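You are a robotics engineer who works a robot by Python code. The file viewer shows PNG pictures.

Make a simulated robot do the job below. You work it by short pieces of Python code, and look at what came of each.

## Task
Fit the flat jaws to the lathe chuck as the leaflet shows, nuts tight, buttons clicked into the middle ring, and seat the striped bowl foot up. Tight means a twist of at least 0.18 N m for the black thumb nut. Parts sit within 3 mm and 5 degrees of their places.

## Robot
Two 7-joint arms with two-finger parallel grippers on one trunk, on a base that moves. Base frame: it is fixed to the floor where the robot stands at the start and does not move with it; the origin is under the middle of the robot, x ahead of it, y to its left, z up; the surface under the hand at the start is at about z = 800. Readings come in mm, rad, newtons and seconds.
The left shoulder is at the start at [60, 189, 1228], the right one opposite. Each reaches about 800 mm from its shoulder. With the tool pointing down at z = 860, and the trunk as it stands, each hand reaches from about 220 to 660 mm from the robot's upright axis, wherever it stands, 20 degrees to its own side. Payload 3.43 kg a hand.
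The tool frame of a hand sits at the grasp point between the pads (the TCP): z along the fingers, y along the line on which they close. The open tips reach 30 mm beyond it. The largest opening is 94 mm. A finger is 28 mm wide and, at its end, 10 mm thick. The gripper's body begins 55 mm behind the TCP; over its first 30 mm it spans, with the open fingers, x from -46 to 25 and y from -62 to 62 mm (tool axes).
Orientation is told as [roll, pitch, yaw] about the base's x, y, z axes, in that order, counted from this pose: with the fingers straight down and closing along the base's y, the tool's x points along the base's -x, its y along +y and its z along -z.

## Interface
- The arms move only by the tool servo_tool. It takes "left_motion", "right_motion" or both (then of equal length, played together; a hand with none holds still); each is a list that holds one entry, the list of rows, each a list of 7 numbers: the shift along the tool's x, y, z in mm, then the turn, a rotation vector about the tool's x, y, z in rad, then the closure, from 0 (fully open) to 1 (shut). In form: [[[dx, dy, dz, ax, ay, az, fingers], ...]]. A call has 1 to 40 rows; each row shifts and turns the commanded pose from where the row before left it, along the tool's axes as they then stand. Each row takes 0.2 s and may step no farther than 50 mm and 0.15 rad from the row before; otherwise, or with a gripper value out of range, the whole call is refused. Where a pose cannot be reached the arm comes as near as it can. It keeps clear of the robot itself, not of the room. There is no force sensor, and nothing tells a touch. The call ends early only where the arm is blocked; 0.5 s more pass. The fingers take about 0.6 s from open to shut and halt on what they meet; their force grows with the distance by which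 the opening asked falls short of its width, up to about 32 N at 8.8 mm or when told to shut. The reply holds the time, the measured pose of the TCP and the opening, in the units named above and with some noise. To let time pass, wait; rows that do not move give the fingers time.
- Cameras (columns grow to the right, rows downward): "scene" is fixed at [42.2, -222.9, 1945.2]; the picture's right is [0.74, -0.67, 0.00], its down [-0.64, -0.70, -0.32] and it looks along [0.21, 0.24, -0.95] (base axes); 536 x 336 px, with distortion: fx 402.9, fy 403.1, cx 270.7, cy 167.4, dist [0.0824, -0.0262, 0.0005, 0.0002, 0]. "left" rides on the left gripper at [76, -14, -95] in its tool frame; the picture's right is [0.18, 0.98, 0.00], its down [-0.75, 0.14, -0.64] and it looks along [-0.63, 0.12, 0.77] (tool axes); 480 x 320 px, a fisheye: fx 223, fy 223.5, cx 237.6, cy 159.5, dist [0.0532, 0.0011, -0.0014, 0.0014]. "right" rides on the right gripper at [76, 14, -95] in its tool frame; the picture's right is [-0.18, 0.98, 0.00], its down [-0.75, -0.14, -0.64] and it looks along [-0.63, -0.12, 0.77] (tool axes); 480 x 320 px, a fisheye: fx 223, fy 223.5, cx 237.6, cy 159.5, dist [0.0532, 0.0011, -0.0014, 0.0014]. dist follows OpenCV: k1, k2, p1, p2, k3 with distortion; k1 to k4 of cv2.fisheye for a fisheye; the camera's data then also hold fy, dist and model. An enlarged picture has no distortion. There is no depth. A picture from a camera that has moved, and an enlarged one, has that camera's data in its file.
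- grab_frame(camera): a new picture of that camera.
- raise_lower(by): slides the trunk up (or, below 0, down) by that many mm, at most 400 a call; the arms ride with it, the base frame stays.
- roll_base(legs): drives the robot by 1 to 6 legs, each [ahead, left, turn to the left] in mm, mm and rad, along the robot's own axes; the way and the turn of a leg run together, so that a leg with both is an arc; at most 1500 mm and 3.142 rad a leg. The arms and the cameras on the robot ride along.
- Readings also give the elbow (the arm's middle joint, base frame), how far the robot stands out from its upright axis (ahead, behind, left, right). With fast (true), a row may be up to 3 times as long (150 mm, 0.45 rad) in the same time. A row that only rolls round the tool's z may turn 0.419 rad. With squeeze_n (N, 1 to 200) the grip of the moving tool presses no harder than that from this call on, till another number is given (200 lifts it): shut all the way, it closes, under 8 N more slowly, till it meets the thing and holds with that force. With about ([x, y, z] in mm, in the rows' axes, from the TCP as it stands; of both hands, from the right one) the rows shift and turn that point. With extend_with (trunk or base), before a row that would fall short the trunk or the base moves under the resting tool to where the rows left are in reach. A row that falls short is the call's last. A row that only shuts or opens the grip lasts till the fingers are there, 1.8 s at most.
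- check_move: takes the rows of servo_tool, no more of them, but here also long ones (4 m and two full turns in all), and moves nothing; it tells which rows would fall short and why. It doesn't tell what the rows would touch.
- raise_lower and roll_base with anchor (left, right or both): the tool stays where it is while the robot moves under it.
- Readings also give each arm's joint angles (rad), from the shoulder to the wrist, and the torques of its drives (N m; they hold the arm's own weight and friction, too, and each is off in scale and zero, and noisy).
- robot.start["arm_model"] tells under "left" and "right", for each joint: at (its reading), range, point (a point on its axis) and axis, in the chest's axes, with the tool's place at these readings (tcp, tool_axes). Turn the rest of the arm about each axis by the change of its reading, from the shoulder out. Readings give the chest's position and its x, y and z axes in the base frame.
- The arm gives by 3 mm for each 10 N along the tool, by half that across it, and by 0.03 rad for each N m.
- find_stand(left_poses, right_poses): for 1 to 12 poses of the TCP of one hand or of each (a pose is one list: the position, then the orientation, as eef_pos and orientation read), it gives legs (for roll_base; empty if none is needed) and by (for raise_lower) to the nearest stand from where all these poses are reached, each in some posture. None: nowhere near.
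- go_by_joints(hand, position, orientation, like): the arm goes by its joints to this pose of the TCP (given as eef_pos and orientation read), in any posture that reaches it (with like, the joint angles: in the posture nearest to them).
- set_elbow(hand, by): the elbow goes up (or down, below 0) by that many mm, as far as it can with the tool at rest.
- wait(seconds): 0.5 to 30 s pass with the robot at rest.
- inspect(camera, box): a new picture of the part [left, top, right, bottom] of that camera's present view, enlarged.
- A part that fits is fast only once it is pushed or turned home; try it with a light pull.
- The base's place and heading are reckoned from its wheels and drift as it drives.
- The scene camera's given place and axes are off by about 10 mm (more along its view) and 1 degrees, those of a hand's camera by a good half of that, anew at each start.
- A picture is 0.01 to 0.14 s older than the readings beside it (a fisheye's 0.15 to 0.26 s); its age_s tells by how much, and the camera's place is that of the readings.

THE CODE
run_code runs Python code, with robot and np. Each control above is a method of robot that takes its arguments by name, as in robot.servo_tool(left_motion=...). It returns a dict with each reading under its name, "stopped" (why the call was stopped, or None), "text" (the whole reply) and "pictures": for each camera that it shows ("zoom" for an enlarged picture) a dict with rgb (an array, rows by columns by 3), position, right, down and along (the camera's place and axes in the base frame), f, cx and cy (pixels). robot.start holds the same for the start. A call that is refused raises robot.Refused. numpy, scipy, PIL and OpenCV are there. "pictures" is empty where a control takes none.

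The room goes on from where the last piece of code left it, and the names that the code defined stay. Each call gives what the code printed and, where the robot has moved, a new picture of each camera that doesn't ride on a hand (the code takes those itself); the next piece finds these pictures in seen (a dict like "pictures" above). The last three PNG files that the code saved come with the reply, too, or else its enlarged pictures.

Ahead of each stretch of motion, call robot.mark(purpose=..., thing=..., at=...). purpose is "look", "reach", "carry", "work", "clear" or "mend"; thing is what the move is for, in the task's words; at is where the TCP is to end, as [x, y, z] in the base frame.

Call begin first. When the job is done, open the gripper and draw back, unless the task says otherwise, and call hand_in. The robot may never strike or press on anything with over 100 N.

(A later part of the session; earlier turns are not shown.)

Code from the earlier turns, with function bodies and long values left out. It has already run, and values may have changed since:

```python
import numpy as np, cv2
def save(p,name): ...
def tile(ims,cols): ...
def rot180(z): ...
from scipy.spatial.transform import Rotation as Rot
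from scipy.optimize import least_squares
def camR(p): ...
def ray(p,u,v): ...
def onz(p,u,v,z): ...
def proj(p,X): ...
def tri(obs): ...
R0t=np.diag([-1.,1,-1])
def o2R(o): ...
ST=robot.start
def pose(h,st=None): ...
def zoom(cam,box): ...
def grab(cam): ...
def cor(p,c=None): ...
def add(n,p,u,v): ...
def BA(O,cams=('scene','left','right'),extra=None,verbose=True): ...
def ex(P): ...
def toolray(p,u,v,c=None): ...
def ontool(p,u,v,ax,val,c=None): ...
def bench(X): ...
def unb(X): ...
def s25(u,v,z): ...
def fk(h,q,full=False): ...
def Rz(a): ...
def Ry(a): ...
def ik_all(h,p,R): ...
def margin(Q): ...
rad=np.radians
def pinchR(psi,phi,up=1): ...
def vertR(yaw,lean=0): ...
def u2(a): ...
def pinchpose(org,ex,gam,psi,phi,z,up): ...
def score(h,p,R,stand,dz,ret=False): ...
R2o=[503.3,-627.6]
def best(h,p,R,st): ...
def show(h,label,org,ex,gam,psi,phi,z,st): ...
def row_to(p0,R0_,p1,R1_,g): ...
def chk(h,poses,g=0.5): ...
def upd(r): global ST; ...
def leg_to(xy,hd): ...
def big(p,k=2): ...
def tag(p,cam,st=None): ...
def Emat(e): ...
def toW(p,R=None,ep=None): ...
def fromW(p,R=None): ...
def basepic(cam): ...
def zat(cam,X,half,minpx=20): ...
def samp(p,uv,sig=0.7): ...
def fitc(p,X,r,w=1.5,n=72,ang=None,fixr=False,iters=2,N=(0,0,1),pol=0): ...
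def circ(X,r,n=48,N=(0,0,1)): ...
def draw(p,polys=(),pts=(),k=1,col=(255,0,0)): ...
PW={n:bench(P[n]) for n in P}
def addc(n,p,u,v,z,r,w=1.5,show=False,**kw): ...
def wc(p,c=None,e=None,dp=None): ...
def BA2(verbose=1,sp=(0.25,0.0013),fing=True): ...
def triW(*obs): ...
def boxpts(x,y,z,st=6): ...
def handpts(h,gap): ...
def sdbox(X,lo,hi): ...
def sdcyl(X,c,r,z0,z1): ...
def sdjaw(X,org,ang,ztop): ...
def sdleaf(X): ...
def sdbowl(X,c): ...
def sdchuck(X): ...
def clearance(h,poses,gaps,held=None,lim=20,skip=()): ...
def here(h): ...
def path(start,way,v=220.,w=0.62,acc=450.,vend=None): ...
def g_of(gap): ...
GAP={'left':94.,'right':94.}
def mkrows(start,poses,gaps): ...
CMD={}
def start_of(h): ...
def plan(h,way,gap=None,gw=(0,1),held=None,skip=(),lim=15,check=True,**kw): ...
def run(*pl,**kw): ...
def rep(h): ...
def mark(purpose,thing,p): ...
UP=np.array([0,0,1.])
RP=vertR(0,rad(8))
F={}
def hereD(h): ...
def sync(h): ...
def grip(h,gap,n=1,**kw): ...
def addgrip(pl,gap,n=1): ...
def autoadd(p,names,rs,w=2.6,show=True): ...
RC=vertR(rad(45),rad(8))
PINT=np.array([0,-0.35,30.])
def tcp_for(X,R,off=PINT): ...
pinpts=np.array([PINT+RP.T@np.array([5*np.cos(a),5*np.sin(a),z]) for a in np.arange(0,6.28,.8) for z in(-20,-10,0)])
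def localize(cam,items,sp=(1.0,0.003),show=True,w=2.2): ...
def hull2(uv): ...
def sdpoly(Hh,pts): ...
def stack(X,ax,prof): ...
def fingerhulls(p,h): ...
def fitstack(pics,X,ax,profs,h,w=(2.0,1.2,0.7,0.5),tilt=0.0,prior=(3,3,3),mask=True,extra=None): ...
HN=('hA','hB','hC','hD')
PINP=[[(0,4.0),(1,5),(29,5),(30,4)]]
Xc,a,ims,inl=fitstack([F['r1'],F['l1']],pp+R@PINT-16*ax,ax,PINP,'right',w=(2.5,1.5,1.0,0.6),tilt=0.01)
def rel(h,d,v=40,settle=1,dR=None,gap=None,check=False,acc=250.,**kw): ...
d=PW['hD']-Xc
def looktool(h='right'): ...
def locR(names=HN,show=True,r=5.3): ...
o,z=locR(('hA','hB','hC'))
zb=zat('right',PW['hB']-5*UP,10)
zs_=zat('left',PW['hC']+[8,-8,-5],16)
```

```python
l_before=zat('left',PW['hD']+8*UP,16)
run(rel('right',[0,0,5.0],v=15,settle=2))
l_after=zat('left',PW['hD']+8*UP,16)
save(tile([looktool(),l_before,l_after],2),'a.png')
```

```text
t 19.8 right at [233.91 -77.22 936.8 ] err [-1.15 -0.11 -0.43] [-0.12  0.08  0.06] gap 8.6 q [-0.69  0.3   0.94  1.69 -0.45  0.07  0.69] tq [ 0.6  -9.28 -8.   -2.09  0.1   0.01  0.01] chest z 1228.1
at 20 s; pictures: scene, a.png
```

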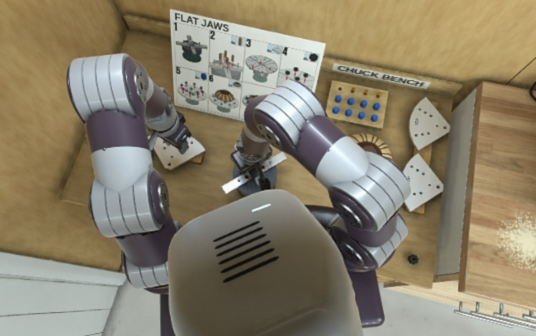

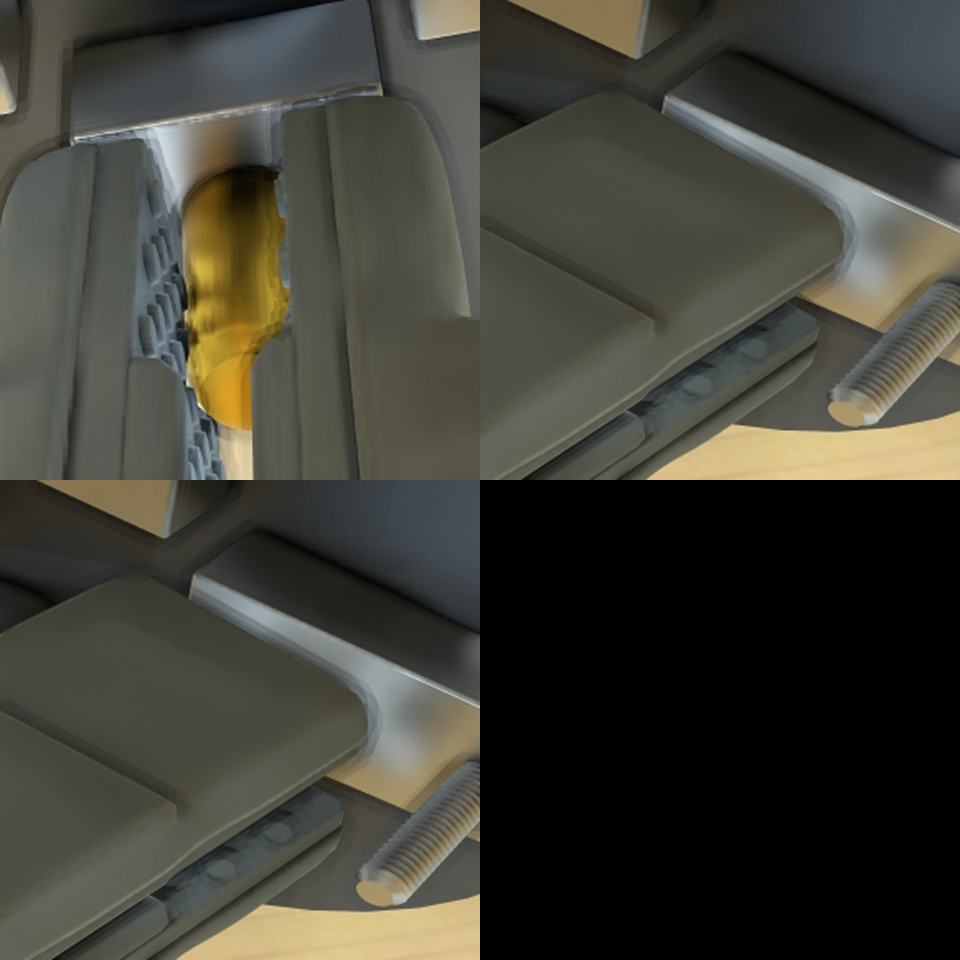

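```python
run(rel('right',[0,0,-8.7],v=15,settle=2))
l_3=zat('left',PW['hD']+8*UP,16)
def flow(p0,p1,box):
    a=cv2.cvtColor(p0['rgb'],cv2.COLOR_RGB2GRAY).astype(np.float32);b=cv2.cvtColor(p1['rgb'],cv2.COLOR_RGB2GRAY).astype(np.float32)
    x0,y0,x1,y1=box; m=cv2.matchTemplate(b,a[y0:y1,x0:x1],cv2.TM_CCOEFF_NORMED); y,x=np.unravel_index(m.argmax(),m.shape)
    sub=lambda l,c,r:0.5*(l-r)/(l-2*c+r)
    return np.array([x+sub(*m[y,x-1:x+2])-x0,y+sub(*m[y-1:y+2,x])-y0,m.max()])
for l in(l_after,l_3): print('finger',flow(l_before,l,(130,280,200,350)),'stud',flow(l_before,l,(340,370,420,435)))
print(proj(wc(l_before),PW['hD']+25*UP)-proj(wc(l_before),PW['hD']+24*UP))
save(tile([looktool(),l_3],2),'a.png')
```

```text
t 21.1 right at [234.17 -77.03 932.2 ] err [-0.9   0.07  3.67] [ 0.13 -0.32 -0.01] gap 8.6 q [-0.69  0.29  0.98  1.66 -0.46  0.07  0.7 ] tq [ 0.78 -5.26 -3.53 -1.07  0.01  0.34  0.04] chest z 1227.5
finger [2.65 5.02 0.99] stud [ 8.33 -0.05  0.99]
finger [ 18.26 -18.28   0.99] stud [ 1.28 -6.74  0.99]
[[-5.92  5.09]]
at 21 s; pictures: scene, a.png
```

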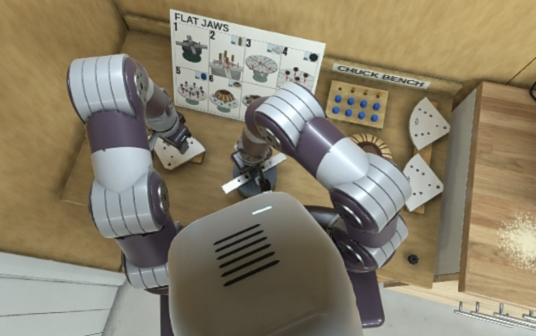

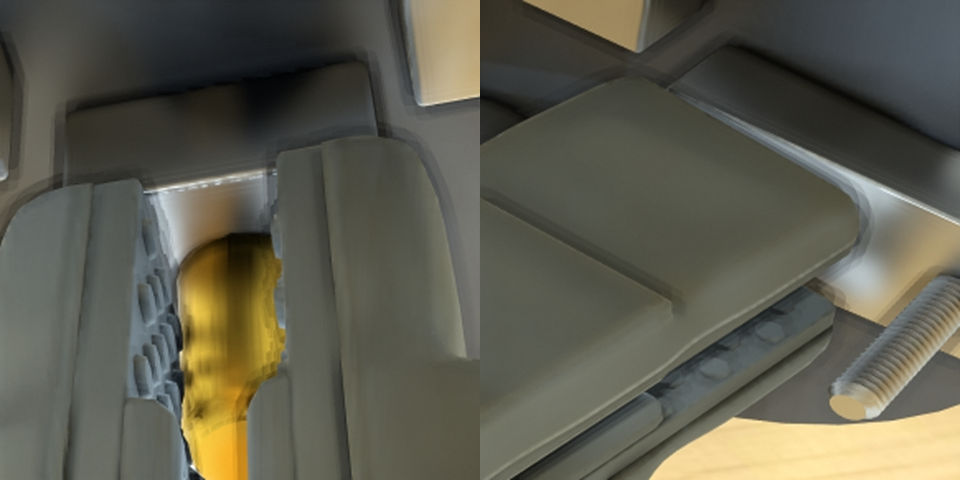

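```python
r_3=zoom('right',[215,100,275,170])
run(rel('right',[0,0,8.0],v=15,settle=2))
l_4=zat('left',PW['hD']+8*UP,16); r_4=zoom('right',[215,100,275,170])
print('finger',flow(l_3,l_4,(150,260,220,330)),'stud',flow(l_3,l_4,(340,360,420,430)))
save(tile([r_3,r_4,l_3,l_4],2),'a.png')
```

```text
t 22.2 right at [234.3  -78.23 934.3 ] err [-0.76 -1.13 -2.23] [-0.08  0.12 -0.1 ] gap 8.6 q [-0.69  0.3   0.95  1.68 -0.45  0.07  0.69] tq [  0.86 -10.03  -7.46  -2.57   0.01   0.06   0.03] chest z 1227.7
finger [-18.87   7.11   0.99] stud [-6.1  -4.56  0.98]
at 22 s; pictures: scene, a.png
```

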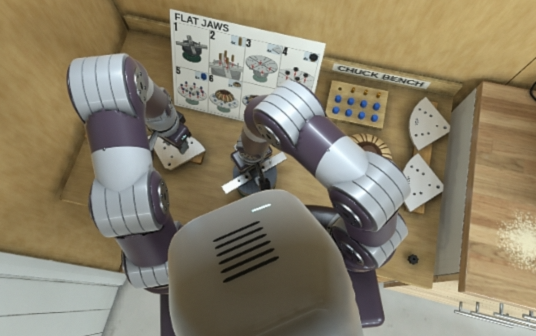

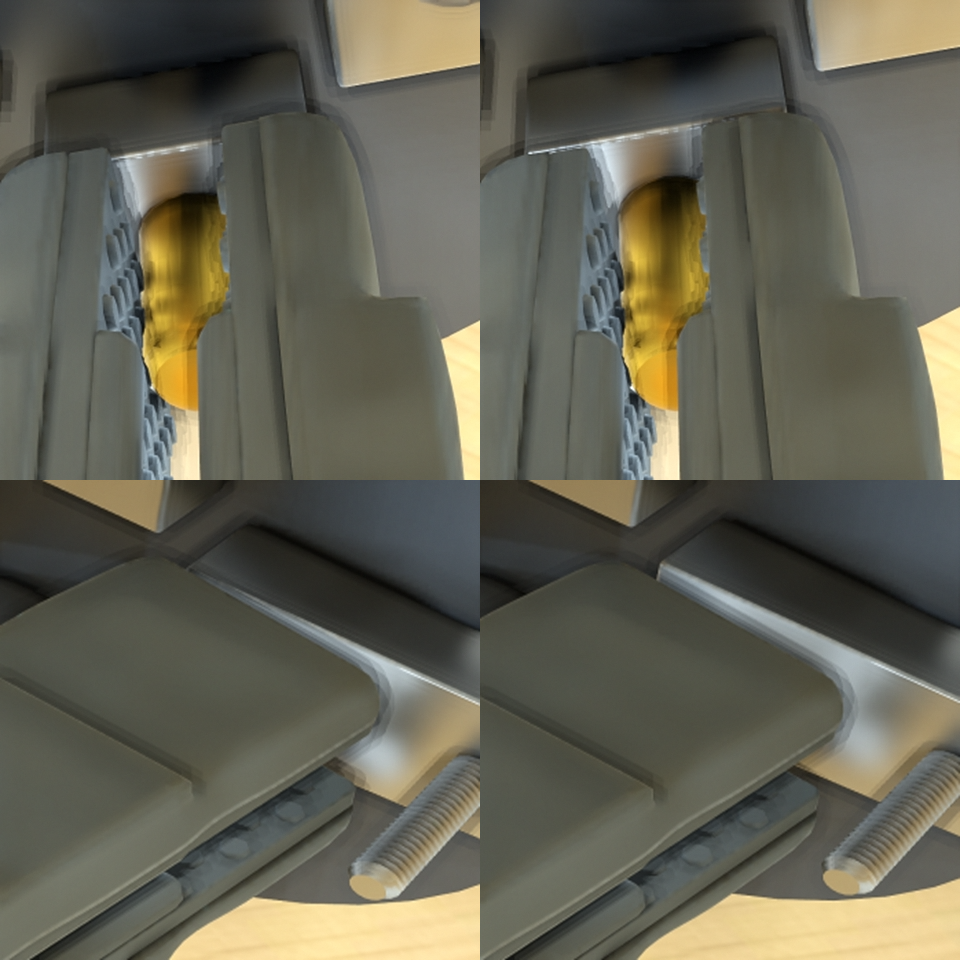

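```python
pr=rel('right',[0,0,-3.2],v=15,settle=0); addgrip(pr,17,2); run(pr)
CMD['right']=(CMD['right'][0]+[-0.8,-0.8,-2.0],CMD['right'][1])
p0=CMD['right'][0]; pin=PW['pin1']; gp=tcp_for(pin-11*UP,RP)
pr=plan('right',[(p0+60*UP,RC,35,120),(np.array([440,-300,965.]),vertR(rad(10),rad(8)),90),(gp+50*UP,RP,30),(gp+18*UP,RP,0,90)],gap=24,gw=(1,3),skip=('chuck','studs'))
addgrip(pr,24,1)
mark('reach','brass pin',gp); run(pr)
F['p1']=zat('right',pin-8*UP,18);F['lD']=zat('left',PW['hD']+8*UP,16);F['sD']=zat('scene',[220,-93,905],40)
save(tile([draw(F['p1'],[circ(pin,4)]),draw(F['lD'],[circ(PW['hD']+16*UP,4),circ(PW['hD'],5.3)]),F['sD']],2),'a.png')
```

```text
t 23.1 right at [233.3  -79.98 931.6 ] err [-1.76 -2.87 -1.73] [ 0.   -0.12  0.05] gap 16.5 q [-0.69  0.29  0.99  1.66 -0.46  0.07  0.7 ] tq [ 0.62 -9.62 -8.23 -2.41  0.13 -0.09 -0.06] chest z 1227.8
right 16 rows; clearance {('finger', 'rackparts'): (6.2, 15)}
every row is in reach
t 26.9 right at [ 568.05 -322.93  877.  ] err [-0.31 -2.3   1.19] [-0.45  0.15 -0.2 ] gap 23.8 q [ 0.27  1.27 -0.04  1.38 -0.05  0.4   0.12] tq [  0.46 -16.86  -9.18  -3.62  -0.05  -0.22   0.04] chest z 1231.1
at 27 s; pictures: scene, a.png
```

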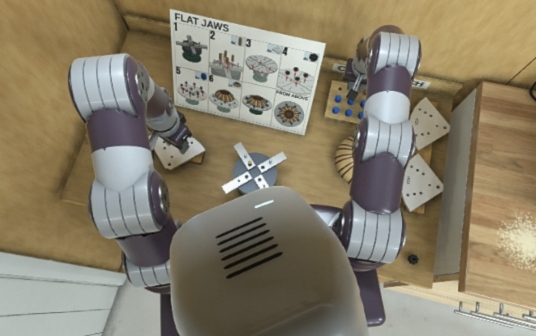

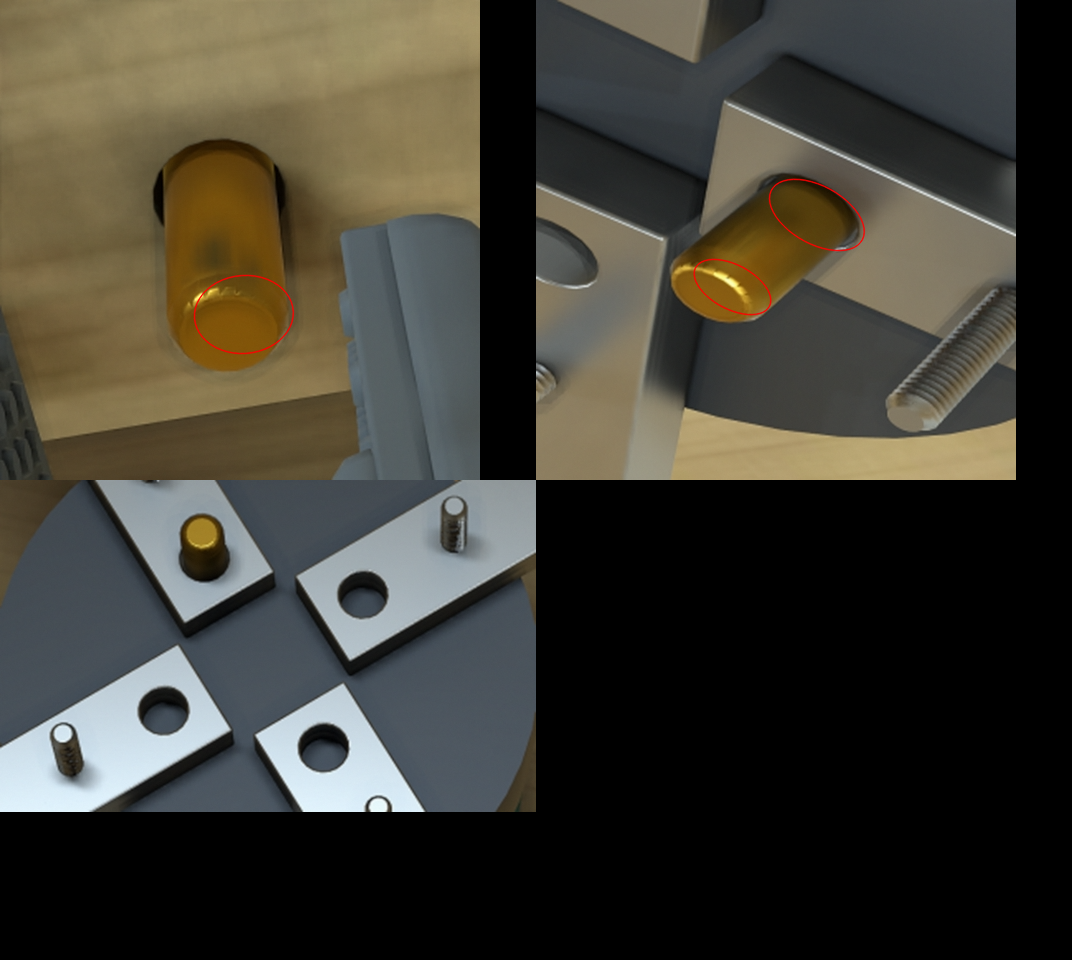

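```python
def pick_pin(name,pic):
    pin=PW[name]; Xf,rr,rms,inl=fitc(pic,pin,4.0,2.5,iters=3); print('top',Xf-pin,rr,inl)
    assert abs(rr-4)<0.3 and inl>0.5
    localize('right',[(pic,pin,4.0)],sp=(1.,0.001),w=2.5)
    sync('right'); gp=tcp_for(pin-11*UP,RP)
    pr=plan('right',[(gp+9*UP,RP,6),(gp,RP,0,60)],check=False); addgrip(pr,0,1); run(pr)
    assert 7.5<ST['right_finger_gap']<10
def carry_pin(hole,Rc=None):
    Rc=RC if Rc is None else Rc
    p0=CMD['right'][0]; tgt=tcp_for(PW[hole]+25*UP,Rc)
    pr=plan('right',[(p0+55*UP,CMD['right'][1],25,110),(np.array([430,min(-275,p0[1]+60),985.]),vertR(rad(12),rad(8)),90),(tgt+45*UP,Rc,35),(tgt,Rc,0,90)],held=pinpts,skip=('rackparts','rack'),lim=8)
    addgrip(pr,0,1); mark('carry','brass pin',tgt); run(pr)
def meas_pin(hole):
    r1=zat('right',PW[hole]+6*UP,17); l1=zat('left',PW[hole]+6*UP,14)
    localize('right',[(r1,PW[hole],5.5)],sp=(1.,0.001),w=2.5); localize('left',[(l1,PW[hole],5.5)],sp=(1.,0.001),w=2.)
    pp,R=hereD('right'); ax=R@RP.T@UP
    Xc,a,ims,inl=fitstack([r1,l1],pp+R@PINT-17.5*ax,ax,PINP,'right',w=(2.5,1.5,1.0,0.6),tilt=0.01)
    print('offset',Xc-PW[hole],a,inl,'below tips',(pp+R@PINT-Xc))
    for im,p in zip(ims,(r1,l1)): cv2.polylines(im,[np.round(proj(wc(p),circ(PW[hole],5.5))*16).astype(np.int32)],True,(0,0,255),1,cv2.LINE_AA,4)
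    save(tile(ims,2),'a.png'); return Xc
localize('left',[(F['lD'],PW['hB'],5.5),(F['lD'],PW['hC'],5.5)])
pick_pin('pin1',F['p1']); carry_pin('hA'); Xc=meas_pin('hA')
```

```text
left loc n=0 [0. 0. 0.] [0. 0. 0.] maxres -1.0 r []
top [ 1.3  -1.54  0.  ] 4.2916043141335996 0.6944444444444444
right loc n=1 [-1.48  0.73 -0.63] [0. 0. 0.] maxres 0.1 r [4.27]
t 28.2 right at [ 569.22 -322.66  859.  ] err [ 0.87 -2.03  1.19] [ 0.17 -0.08  0.4 ] gap 8.6 q [ 0.27  1.33 -0.04  1.33 -0.02  0.38  0.08] tq [  1.03 -16.75  -9.37  -3.72   0.04  -0.18  -0.08] chest z 1231.1
right 16 rows; clearance {('held', 'chuck'): (5.7, 15)}
every row is in reach
t 32.3 right at [ 232.79 -114.2   960.8 ] err [-1.54 -0.57  4.84] [ 0.14 -0.06  0.02] gap 8.6 q [-0.63  0.64  0.22  2.29  0.16 -0.16  0.02] tq [  1.01 -10.16  -5.79  -1.38  -0.03  -0.16   0.04] chest z 1230.9
right loc n=1 [-0.53  0.42  0.16] [0. 0. 0.] maxres 0.1 r [5.33]
left loc n=1 [-0.47  0.01 -0.53] [ 0.01  0.01 -0.  ] maxres 0.1 r [5.36]
offset [-2.43  0.06 10.13] [-0.   -0.01  1.  ] 0.7413793103448276 below tips [ 0.73  0.09 19.88]
at 32 s; pictures: scene, a.png
```

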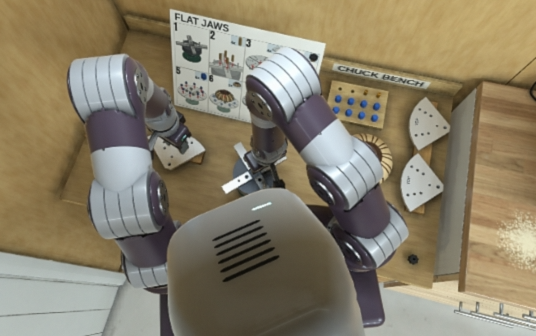

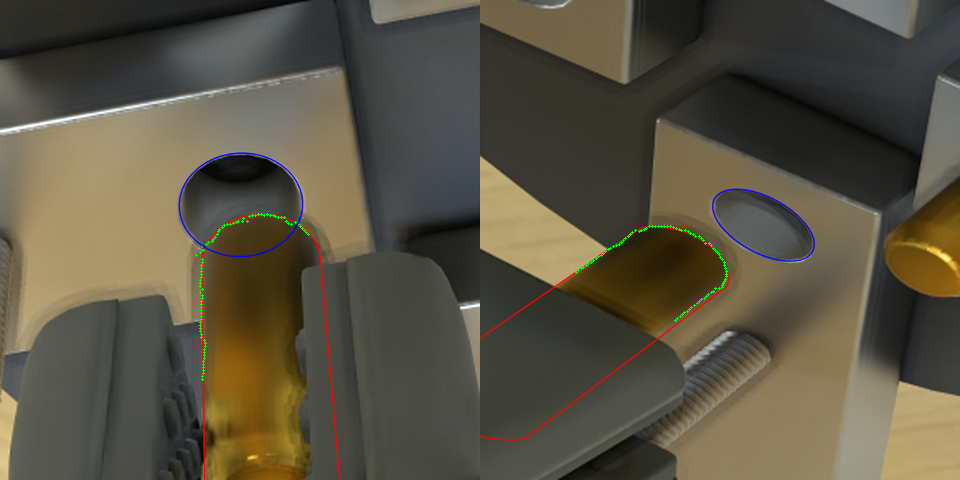

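```python
d=PW['hA']-Xc
sync('right'); run(rel('right',[d[0],d[1],d[2]+3.5],v=25,settle=1))
def meas_pin(hole,below=19.):
    r1=zat('right',PW[hole]+5*UP,16); l1=zat('left',PW[hole]+5*UP,13)
    for cam,p in(('right',r1),('left',l1)):
        c=wc(p)['position']-PW[hole]; a0=np.degrees(np.arctan2(c[1],c[0]))
        localize(cam,[(p,PW[hole],5.45,dict(ang=(a0-105,a0+105),fixr=True))],sp=(1.,0.001),w=2.2)
    pp,R=hereD('right'); ax=R@RP.T@UP
    Xc,a,ims,inl=fitstack([r1,l1],pp+R@PINT-below*ax,ax,PINP,'right',w=(2.0,1.4,1.0,0.6),tilt=0.01)
    print('offset',Xc-PW[hole],a,inl,'below tips',(pp+R@PINT-Xc))
    for im,p in zip(ims,(r1,l1)): cv2.polylines(im,[np.round(proj(wc(p),circ(PW[hole],5.5))*16).astype(np.int32)],True,(0,0,255),1,cv2.LINE_AA,4)
    save(tile(ims,2),'a.png'); return Xc
Xc=meas_pin('hA',19.9)
```

```text
t 33.0 right at [ 236.03 -114.66  950.6 ] err [ 1.   -1.04 -3.72] [0.04 0.12 0.02] gap 8.6 q [-0.62  0.67  0.24  2.27  0.13 -0.18  0.04] tq [  0.64 -11.1   -5.92  -1.01   0.07  -0.2   -0.04] chest z 1231.0
right loc n=1 [0.25 0.36 0.3 ] [ 0. -0. -0.] maxres 0.0 r [5.45]
left loc n=1 [-0.47  0.25 -0.74] [ 0.01  0.01 -0.  ] maxres 0.1 r [5.45]
offset [ 0.97 -0.64  1.61] [ 0.08 -0.05  1.  ] 0.6834532374100719 below tips [ 1.1  -0.14 18.34]
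at 33 s; pictures: scene, a.png
```

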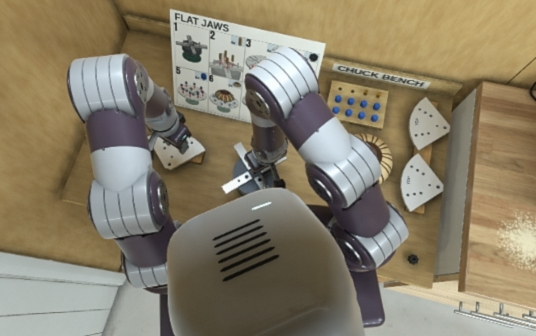

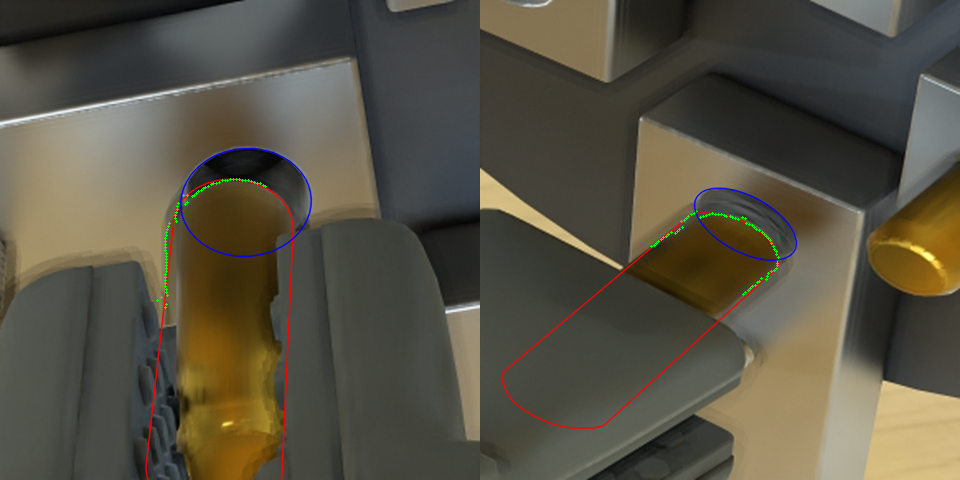

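```python
import inspect as _insp
BRASS=lambda v:np.log((v[...,0]+v[...,1])/2+6)-np.log(v[...,2]+6)
BLUE=lambda v:np.log(v[...,2]+6)-np.log(v[...,0]+6)
DARK=lambda v:-np.log(v.mean(-1)+10)
def fitstack(pics,X,ax,profs,h,w=(2.0,1.2,0.7,0.5),tilt=0.0,prior=(3,3,3),mask=True,chan=BRASS,fs=0.2):
    X0=np.array(X,float); ax0=np.array(ax,float); x=np.zeros(5); tilt=max(tilt,1e-6); chans=chan if isinstance(chan,list) else [chan]*len(profs)
    def model(x): 
        a=ax0+np.r_[x[3:5]*tilt,0]; return X0+x[:3]*prior,a/np.linalg.norm(a)
    for wi in w:
        data=[]
        for p in pics:
            q=wc(p); Xc,a=model(x); pxmm=q['f']/((Xc-q['position'])@q['along']); Hs=[hull2(proj(q,stack(Xc,a,pf))) for pf in profs]
            fh=fingerhulls(p,h) if mask else []
            for k,Hh in enumerate(Hs):
                if chans[k] is None: continue
                Hc=np.r_[Hh,Hh[:1]]; d=np.r_[0,np.cumsum(np.linalg.norm(np.diff(Hc,axis=0),axis=1))]; t=np.arange(0,d[-1],3.)
                pts=np.stack([np.interp(t,d,Hc[:,i]) for i in(0,1)],1); tg=np.roll(pts,-1,0)-np.roll(pts,1,0); nr=np.stack([tg[:,1],-tg[:,0]],1); nr/=np.linalg.norm(nr,axis=1,keepdims=True)
                ok=(pts>3).all(1)&(pts<np.array(p['rgb'].shape[1::-1])-4).all(1)
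                for f_ in fh+[H2 for j,H2 in enumerate(Hs) if j!=k]: ok&=sdpoly(f_,pts)>0.5*pxmm
                pts,nr=pts[ok],nr[ok]
                if len(pts)<3: continue
                o=np.linspace(-wi,wi,41)*pxmm; v=samp(p,pts[:,None]+o[None,:,None]*nr[:,None],1.0)
                if chans[k]=='any': g=np.linalg.norm(np.gradient(np.sqrt(v+8),axis=1),axis=2)
                else: g=np.maximum(0,-np.gradient(chans[k](v),axis=1))
                g=np.nan_to_num(g); kk=g[:,1:-1].argmax(1)+1; gm=g[np.arange(len(kk)),kk]; wt=np.minimum(gm/(np.percentile(gm,60)+1e-9),1)
                data.append((p,q,k,pts+o[kk][:,None]*nr,wt,pxmm))
        def res(x):
            Xc,a=model(x); r=[x*2]
            for p,q,k,e,wt,pxmm in data:
                d=sdpoly(hull2(proj(q,stack(Xc,a,profs[k]))),e)/pxmm/fs; r.append(wt*np.sign(d)*np.sqrt(np.log1p(d*d)))
            return np.concatenate(r)
        s=least_squares(res,x); x=s.x
    Xc,a=model(x); ims=[]
    for p in pics:
        q=wc(p); im=p['rgb'].copy()
        for pf in profs: cv2.polylines(im,[np.round(hull2(proj(q,stack(Xc,a,pf)))*16).astype(np.int32)],True,(255,0,0),1,cv2.LINE_AA,4)
        for d_ in data:
            if d_[0] is p:
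                for e in d_[3]: cv2.circle(im,(int(round(e[0])),int(round(e[1]))),1,(0,255,0),-1)
        ims.append(im)
    return Xc,a,ims,(np.abs(s.fun[5:])<0.83).mean()
def meas_pin(hole,below=19.):
    r1=zat('right',PW[hole]+5*UP,16); l1=zat('left',PW[hole]+5*UP,13)
    for cam,p in(('right',r1),('left',l1)):
        c=wc(p)['position']-PW[hole]; a0=np.degrees(np.arctan2(c[1],c[0]))
        localize(cam,[(p,PW[hole],5.5,dict(ang=(a0-105,a0+105),fixr=True))],sp=(1.,0.001),w=2.2)
    pp,R=hereD('right'); ax=R@RP.T@UP
    Xc,a,ims,inl=fitstack([r1,l1],pp+R@PINT-below*ax,ax,PINP,'right',w=(2.0,1.4,1.0,0.6))
    print('offset',Xc-PW[hole],a,inl,'below tips',(pp+R@PINT-Xc))
    for im,p in zip(ims,(r1,l1)): cv2.polylines(im,[np.round(proj(wc(p),circ(PW[hole],5.5))*16).astype(np.int32)],True,(0,0,255),1,cv2.LINE_AA,4)
    save(tile(ims,2),'a.png'); return Xc
Xc=meas_pin('hA',19.)
```

```text
right loc n=1 [0.23 0.33 0.28] [ 0. -0. -0.] maxres 0.0 r [5.5]
left loc n=1 [-0.5   0.24 -0.78] [ 0.01  0.01 -0.  ] maxres 0.1 r [5.5]
offset [ 0.88 -0.3   2.12] [ 0. -0.  1.] 0.8152866242038217 below tips [ 1.16 -0.49 17.81]
at 33 s; pictures: a.png
```

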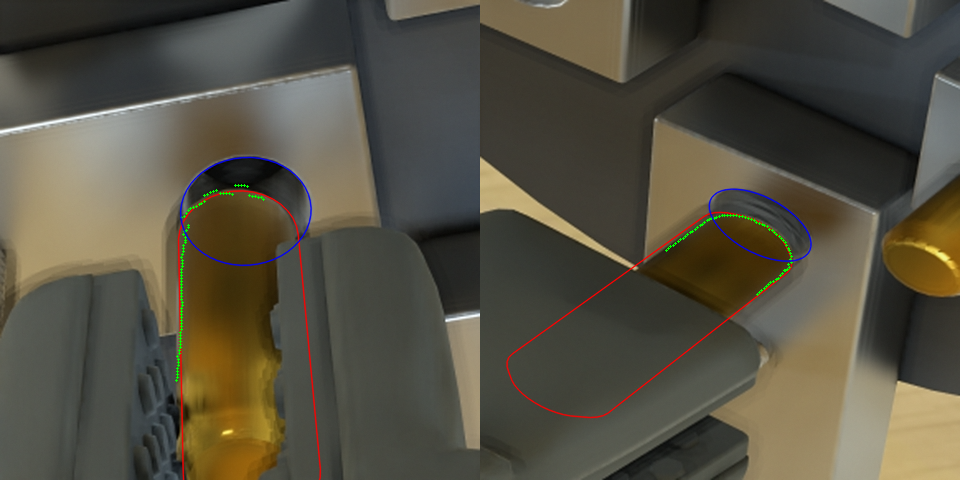

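```python
def insert_pin(hole,Xc,press=1.5):
    d=PW[hole]-Xc; p,R=start_of('right'); z0=here('right')[0][2]
    a=p+np.r_[d[:2],min(0,d[2]+1.5)]
    pr=plan('right',[(a,R,1.0,25),(p+d-(12+press)*UP,R,0,25)],check=False,acc=200); addgrip(pr,0,1)
    mark('work','brass pin',p+d-12*UP); run(pr); print('depth by readings',z0-here('right')[0][2]+d[2])
insert_pin('hA',Xc)
save(tile([looktool(),zat('left',PW['hA']+8*UP,16)],2),'a.png')
```

```text
t 34.0 right at [ 235.99 -114.02  939.3 ] err [ 1.84 -0.7   0.59] [0.2  0.04 0.08] gap 8.6 q [-0.62  0.7   0.26  2.24  0.1  -0.21  0.07] tq [ 1.8  -7.09 -4.1  -0.81  0.27  0.02  0.  ] chest z 1231.3
depth by readings 9.18443598260103
at 34 s; pictures: scene, a.png
```

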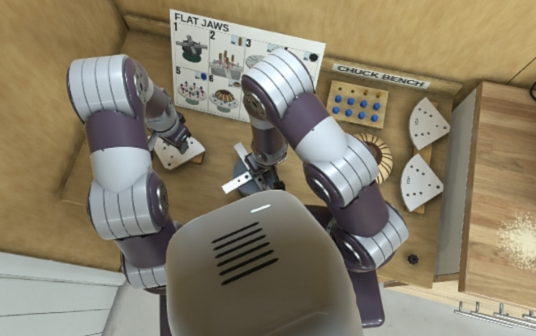

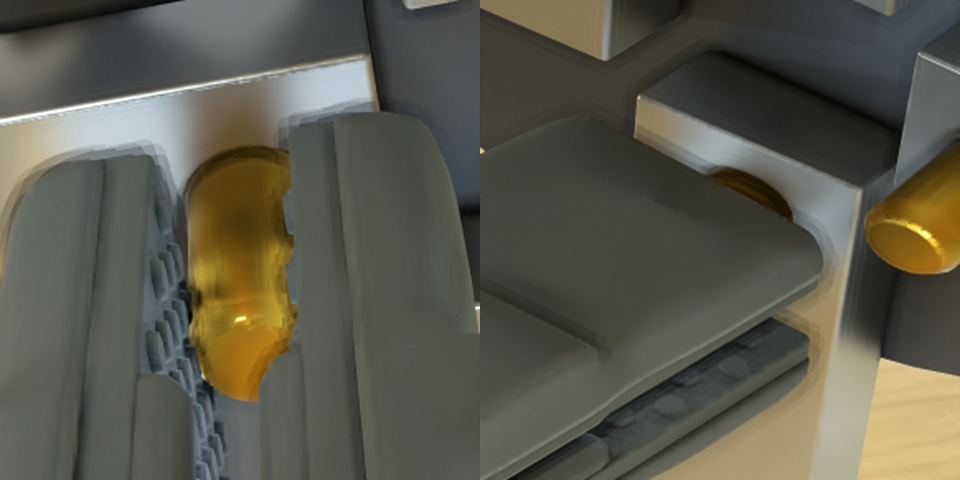

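```python
pr=rel('right',[0,0,3.0],v=20,settle=0,gap=17); addgrip(pr,17,1); mark('clear','brass pin',pr['end'][0]); run(pr)
ra=zat('right',PW['hA']+8*UP,17); rd=zat('right',PW['hD']+8*UP,17)
def height(p,X,uv):
    o,d=ray(wc(p),*uv); t=((X-o)[:2]@d[:2])/(d[:2]@d[:2]); Y=o+t*d; return Y-X
save(tile([draw(ra,[circ(PW['hA']+z*UP,r_) for z,r_ in((0,5.5),(18,4))],k=2),draw(rd,[circ(PW['hD']+z*UP,r_) for z,r_ in((0,5.5),(18,4))],k=2)],2),'a.png')
```

```text
t 34.9 right at [ 236.1  -114.22  937.2 ] err [ 1.94 -0.9  -4.51] [ 0.16 -0.   -0.04] gap 16.5 q [-0.61  0.7   0.26  2.24  0.09 -0.21  0.07] tq [  0.41 -11.34  -6.24  -0.97   0.06  -0.21   0.01] chest z 1230.7
at 35 s; pictures: scene, a.png
```

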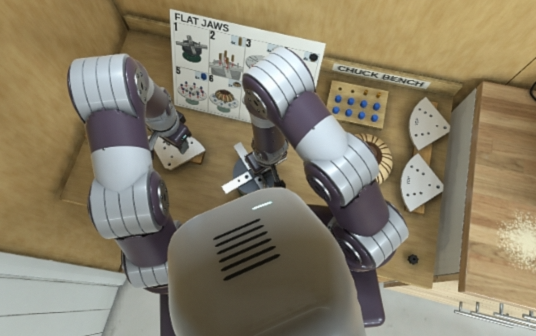

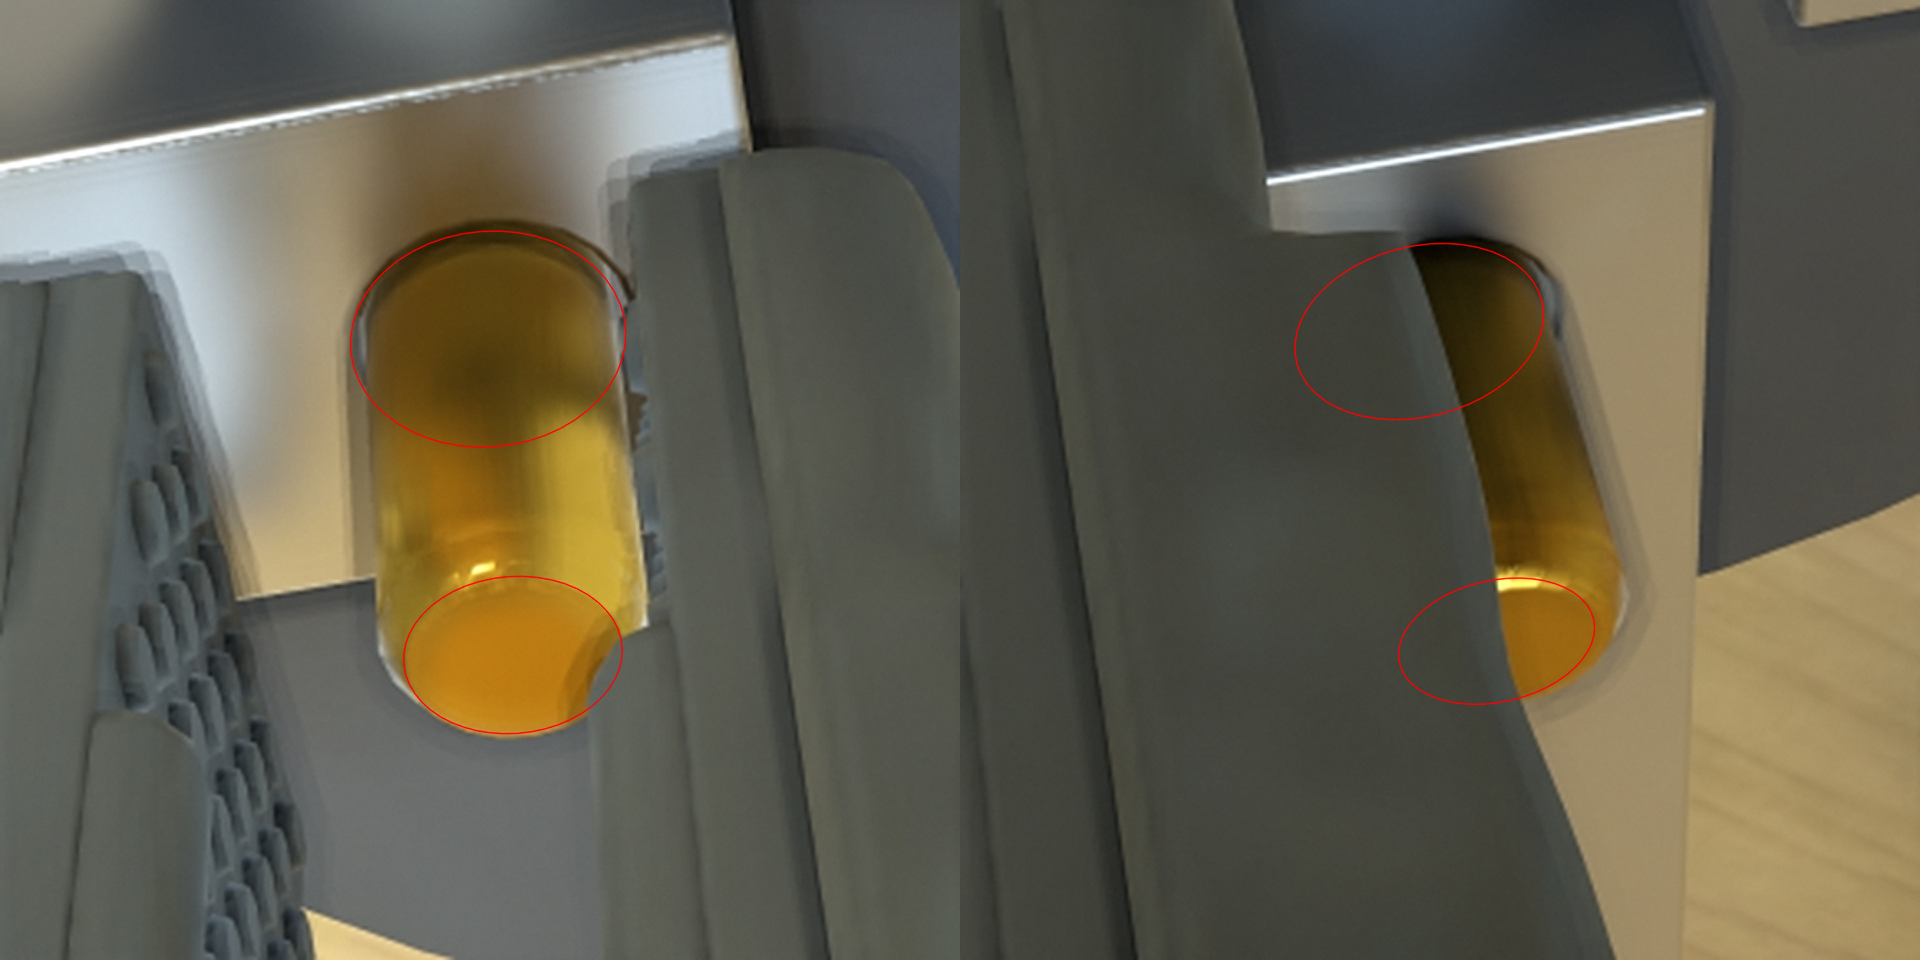

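```python
def settle(h,n=3):
    for i in range(n):
        p0=pose(h)[0]; upd(robot.wait(seconds=0.5)); d=np.linalg.norm(pose(h)[0]-p0)
        if d<0.45: break
    print('settled after',i+1,'last change %.1f'%d); rep(h)
def reach_pin(name):
    p0=CMD['right'][0]; pin=PW[name]; gp=tcp_for(pin-12*UP,RP)
    pr=plan('right',[(p0+60*UP,CMD['right'][1],35,120),(np.array([440,pin[1]+30,965.]),vertR(rad(10),rad(8)),90),(gp+50*UP,RP,30),(gp+17*UP,RP,0,90)],gap=24,gw=(1,3),skip=('chuck','studs','rackparts'),lim=10)
    addgrip(pr,24,2); mark('reach','brass pin',gp); run(pr)
    return zat('right',pin-8*UP,18)
def pick_pin(name,pic):
    pin=PW[name]; Xf,rr,rms,inl=fitc(pic,pin,4.2,2.5,iters=3); print('top',Xf-pin,rr,inl)
    assert abs(rr-4.15)<0.35 and inl>0.5 and np.linalg.norm(Xf-pin)<3.5
    localize('right',[(pic,pin,4.2)],sp=(1.,0.001),w=2.5)
    sync('right'); gp=tcp_for(pin-12*UP,RP)
    pr=plan('right',[(gp+9*UP,RP,6),(gp,RP,0,60)],check=False); addgrip(pr,0,1); run(pr)
    assert 7.5<ST['right_finger_gap']<10
def carry_pin(hole):
    p0=CMD['right'][0]; tgt=tcp_for(PW[hole]+24*UP,RC)
    pr=plan('right',[(p0+55*UP,CMD['right'][1],25,110),(np.array([430,min(-275,p0[1]+60),985.]),vertR(rad(12),rad(8)),90),(tgt+45*UP,RC,35),(tgt,RC,0,70)],held=pinpts,skip=('rackparts','rack','chuck'),lim=8)
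    addgrip(pr,0,2); mark('carry','brass pin',tgt); run(pr); settle('right')
CMD['right']=(here('right')[0]+[-0.5,0.5,0],RC)
pic=reach_pin('pin2'); pick_pin('pin2',pic); carry_pin('hB'); Xc=meas_pin('hB',17.5)
```

```text
right 16 rows; clearance {}
right hand would fall short: row 10, 11, 12, 13 (row 10: joint 5 at its end (1 is at the shoulder); short by 4.0 mm and 0.017 rad; another posture of the arm reaches the last pose; with extend_with the robot looks for a place from which the rows are in reach)
time_s: 39.1
left_eef_pos: [117.8, 221.0, 990.6]
left_orientation: [0.0, 0.001, 0.267]
left_finger_gap: 34.0
left_joint angles: [0.037, 0.349, 0.595, 1.915, -0.002, 0.283, -0.723]
left_joint torques: [-0.53, -9.78, -7.92, -3.1, -0.07, 0.14, 0.01]
left_elbow: [60.1, 128.6, 1447.9]
right_eef_pos: [548.0, -7.6, 959.8]
right_orientation: [0.005, -0.147, 0.812]
right_finger_gap: 21.7
right_joint angles: [0.26, 0.897, -0.113, 2.136, -2.857, -0.077, 2.744]
right_joint torques: [0.53, -12.74, -7.16, -2.38, -0.02, 0.21, 0.03]
right_elbow: [454.5, -91.5, 1417.5]
right hand out of reach, approached as far as the arm can: row 11 (row 11: joint 5 at its end (1 is at the shoulder); short by 41.0 mm and 0.07 rad)
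right joints allow a turn about the tool's z of: [0.175, -5.76]
trunk travel left (down, up): [-803.0, 187.0]
robot x, y, heading: [62.9, -199.7, 0.956]
stands out: [473.0, 230.0, 267.0, 333.0]
chest position: [66.7, -197.8, 1232.2]
chest axes: [[0.5766, 0.817, -0.0016], [-0.817, 0.5766, 0.0002], [0.0011, 0.0012, 1.0]]
Traceback (most recent call last):
  File "code45", line 24, in <module>
    pic=reach_pin('pin2'); pick_pin('pin2',pic); carry_pin('hB'); Xc=meas_pin('hB',17.5)
  File "code45", line 10, in reach_pin
    addgrip(pr,24,2); mark('reach','brass pin',gp); run(pr)
                                                    ~~~^^^^
  File "code23", line 100, in run
    raise RuntimeError('move ended early')
RuntimeError: move ended early
at 39 s; pictures: scene
```

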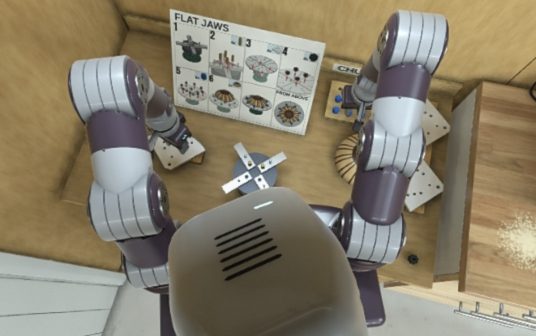

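```python
_plan=plan
def plan(h,way,gap=None,gw=(0,1),held=None,skip=(),lim=15,check=True,strict=True,**kw):
    pl=_plan(h,way,gap,gw,held,skip,lim,False,**kw); g=np.array([94*(1-r[6]) for r in pl['rows']])
    if check:
        print(h,len(pl['rows']),'rows; clearance',clearance(h,pl['poses'],np.maximum(g,ST[h+'_finger_gap'] if gap in(None,GAP[h]) else 0),held,lim,skip))
        t=robot.check_move(**{h+'_motion':[pl['rows'][:40]]})['text']; pl['ok']='every row is in reach' in t
        if not pl['ok']:
            print(t)
            if strict: raise RuntimeError('not in reach')
    return pl
def chest():
    return np.array(ST['chest position']),np.array(ST['chest axes']).T
def fkW(h,q):
    c,A=chest(); p,R=fk(h,q); return toW(c+A@p,A@R)
def ikW(h,p,R,like=None,dz=0):
    c,A=chest(); pb,Rb=fromW(p,R); Q=ik_all(h,A.T@(pb-c-[0,0,dz]),A.T@Rb); Q=Q[margin(Q)>0] if len(Q) else Q
    return Q if like is None else Q[np.linalg.norm(Q-like,axis=1).argmin()]
q0=np.array(ST['right_joint angles']); pin=PW['pin2']; gp=tcp_for(pin-12*UP,RP); pre=gp+24*UP
q1=ikW('right',pre,RP,[0.35,1.27,-0.04,1.38,0,0.4,0.1]); print(q0,q1,here('right')[0],pre)
ps=[fkW('right',q0+(q1-q0)*t) for t in np.linspace(0,1,15)]
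for p,R in ps[::2]: print(p,np.degrees(R2o(R)))
print(clearance('right',ps,24,lim=40))
```

```text
[ 0.26  0.9  -0.11  2.14 -2.86 -0.08  2.74] [ 0.35  1.16  0.19  1.23  0.    0.42 -0.01] [ 443.16 -321.09  959.8 ] [ 568.1  -360.41  880.92]
Traceback (most recent call last):
  File "code46", line 22, in <module>
    for p,R in ps[::2]: print(p,np.degrees(R2o(R)))
                                           ~~~^^^
TypeError: 'list' object is not callable
at 39 s; pictures: none, as the robot has not moved
```

```python
def R2e(R): return Rot.from_matrix(R@R0t).as_euler('xyz')
for p,R in ps[::2]: print(p,np.degrees(R2e(R)))
print(clearance('right',ps,24,lim=40))
```

```text
[ 441.04 -321.44  960.44] [ 0.27 -8.54 11.11]
[ 487.71 -326.75  953.83] [ -1.28 -15.11   9.62]
[ 525.84 -342.68  947.67] [ -5.   -19.52   8.18]
[ 551.04 -363.26  939.53] [ -9.21 -20.85   6.54]
[ 562.94 -380.87  927.71] [-11.97 -19.12   4.4 ]
[ 565.22 -388.42  912.25] [-11.71 -15.25   2.03]
[ 564.5  -381.57  895.36] [ -7.71 -10.85   0.3 ]
[ 568.31 -360.15  881.2 ] [ 0.02 -8.08 -0.  ]
{('finger', 'rackparts'): (11.5, 14), ('finger', 'rack'): (30.5, 14)}
at 39 s; pictures: none, as the robot has not moved
```

```python
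pre=gp+28*UP; pb,Rb=fromW(pre,RP)
mark('mend','brass pin',pre)
r=upd(robot.go_by_joints(hand='right',position=[float(x) for x in pb],orientation=[float(x) for x in R2e(Rb)],like=[float(x) for x in q1]))
CMD['right']=(pre,RP); GAP['right']=ST['right_finger_gap']; rep('right'); settle('right',1)
pic=zat('right',pin-8*UP,18); save(draw(pic,[circ(pin,4.2)]),'a.png')
```

```text
t 42.9 right at [ 567.3  -360.78  884.4 ] err [-0.81 -0.37 -0.52] [0.06 0.27 0.04] gap 21.7 q [ 0.35  1.35 -0.23  1.5   0.01  0.39 -0.01] tq [  0.64 -16.81  -9.11  -3.97   0.06  -0.19   0.06] chest z 1232.1
settled after 1 last change 0.2
t 43.4 right at [ 567.52 -360.82  884.5 ] err [-0.59 -0.41 -0.42] [0.06 0.15 0.04] gap 21.7 q [ 0.35  1.35 -0.23  1.5   0.01  0.39 -0.01] tq [  0.68 -16.15  -8.98  -3.95   0.02  -0.11  -0.04] chest z 1232.1
at 43 s; pictures: scene, a.png
```

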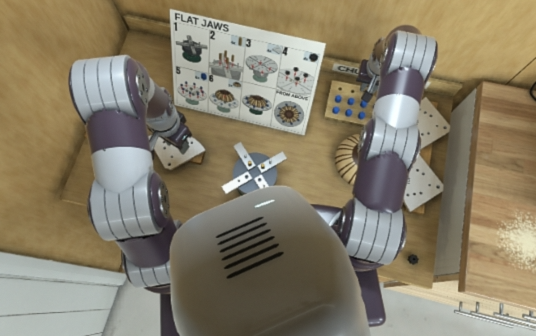

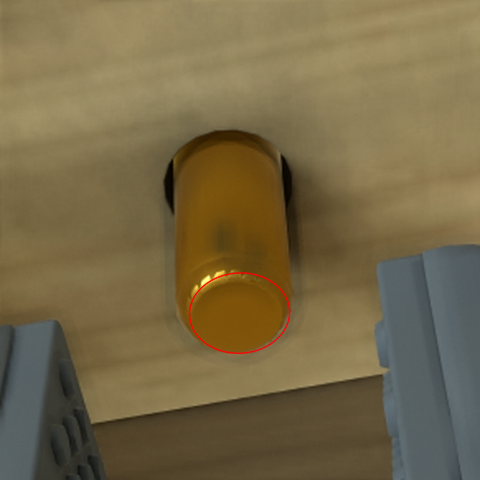

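```python
def shoulder(h):
    c,A=chest(); return toW(c+A@np.array([58.4,188.85*(1 if h=='left' else -1),0]))
def azim(h,p): d=np.array(p)-shoulder(h); return np.arctan2(d[1],d[0])
def inplane(h,p,yaw=None,lean=8):
    az=azim(h,p); yaw=az if yaw is None else yaw
    return Rz(az)@Ry(-rad(lean))@Rz(yaw-az)@R0t
def dense(h,start,pts,yaw0,yaw1,lean=8,n=3):
    pass
def plan_inplane(h,way,lean=8,**kw):
    "like plan, but in transit the lean is turned into the arm's plane"
    gap=kw.pop('gap',None);gw=kw.pop('gw',(0,1));held=kw.pop('held',None);skip=kw.pop('skip',());lim=kw.pop('lim',10);strict=kw.pop('strict',True)
    st=start_of(h); poses,u=path(st,way,**kw); n=len(way); out=[]
    for (p,R),ui in zip(poses,u):
        k=np.clip(min((ui-0.6)/0.5,(n-0.6-ui)/0.5),0,1); z=R[:,2]; az=azim(h,p); nn=np.array([-np.sin(az),np.cos(az),0])
        z2=z-k*nn*(z@nn); z2/=np.linalg.norm(z2); out.append((p,Rot.from_rotvec(np.cross(z,z2)).as_matrix()@R))
    g0=GAP[h]; gap=g0 if gap is None else gap; gaps=g0+(gap-g0)*np.clip((u-gw[0])/(gw[1]-gw[0]),0,1); rows=mkrows(st,out,gaps)
    print(h,len(rows),'rows; clearance',clearance(h,out,np.maximum(gaps,ST[h+'_finger_gap'] if gap==g0 else 0),held,lim,skip))
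    t=robot.check_move(**{h+'_motion':[rows[:40]]})['text']; ok='every row is in reach' in t
    if not ok:
        print(t)
        if strict: raise RuntimeError('not in reach')
    return dict(h=h,rows=rows,end=out[-1],gap=gaps[-1],poses=out,ok=ok)
def carry_pin(hole,yaw):
    Rc=vertR(rad(yaw),rad(8))
    p0=CMD['right'][0]; tgt=tcp_for(PW[hole]+24*UP,Rc)
    pr=plan_inplane('right',[(p0+55*UP,CMD['right'][1],25,110),(np.array([430,min(-275,p0[1]+70),985.]),vertR(rad(14),rad(8)),90),(tgt+45*UP,Rc,35),(tgt,Rc,0,70)],held=pinpts,skip=('rackparts','rack','chuck'),lim=8)
    addgrip(pr,0,2); mark('carry','brass pin',tgt); run(pr); settle('right')
def reach_pin(name):
    p0=CMD['right'][0]; pin=PW[name]; gp=tcp_for(pin-12*UP,RP)
    pr=plan_inplane('right',[(p0+60*UP,CMD['right'][1],35,120),(np.array([440,pin[1]+60,965.]),vertR(rad(5),rad(8)),90),(gp+50*UP,RP,30),(gp+17*UP,RP,0,90)],gap=24,gw=(1,3),skip=('chuck','studs','rackparts'),lim=10)
    addgrip(pr,24,2); mark('reach','brass pin',gp); run(pr)
    return zat('right',pin-8*UP,18)
mark('reach','brass pin',gp)
pick_pin('pin2',pic); carry_pin('hB',np.degrees(azim('right',PW['hB']))); Xc=meas_pin('hB',17.5)
```

```text
top [-0.17 -0.37  0.  ] 4.247736740451389 0.75
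right loc n=1 [-0.12  0.38  0.05] [0. 0. 0.] maxres 0.0 r [4.24]
t 45.0 right at [ 567.36 -361.56  857.6 ] err [-0.75 -1.15  0.68] [ 0.17  0.09 -0.06] gap 8.5 q [ 0.35  1.42 -0.22  1.44  0.01  0.36 -0.02] tq [  0.76 -16.72  -9.25  -3.81   0.04  -0.14   0.01] chest z 1232.1
right 18 rows; clearance {('finger', 'studs'): (6.9, 17)}
t 49.6 right at [ 198.84 -111.93  955.  ] err [0.34 2.19 0.01] [ 0.01 -0.14 -0.22] gap 8.5 q [-0.72  0.71  0.14  2.4   0.01 -0.25 -0.01] tq [  0.58 -10.51  -5.44  -1.     0.1   -0.25  -0.04] chest z 1232.4
settled after 1 last change 0.1
t 50.1 right at [ 198.79 -112.01  955.1 ] err [0.28 2.1  0.11] [ 0.01 -0.14 -0.22] gap 8.5 q [-0.72  0.71  0.14  2.4   0.01 -0.25 -0.01] tq [  0.82 -10.48  -5.69  -1.04   0.    -0.18  -0.01] chest z 1232.4
right loc n=1 [ 0.28 -0.1  -0.06] [-0. -0. -0.] maxres 0.0 r [5.5]
left loc n=1 [0.53 0.56 0.03] [ 0.   -0.    0.01] maxres 0.0 r [5.5]
offset [0.56 3.67 7.07] [-0. -0.  1.] 0.8385093167701864 below tips [-0.02 -1.81 16.99]
at 50 s; pictures: scene, a.png
```

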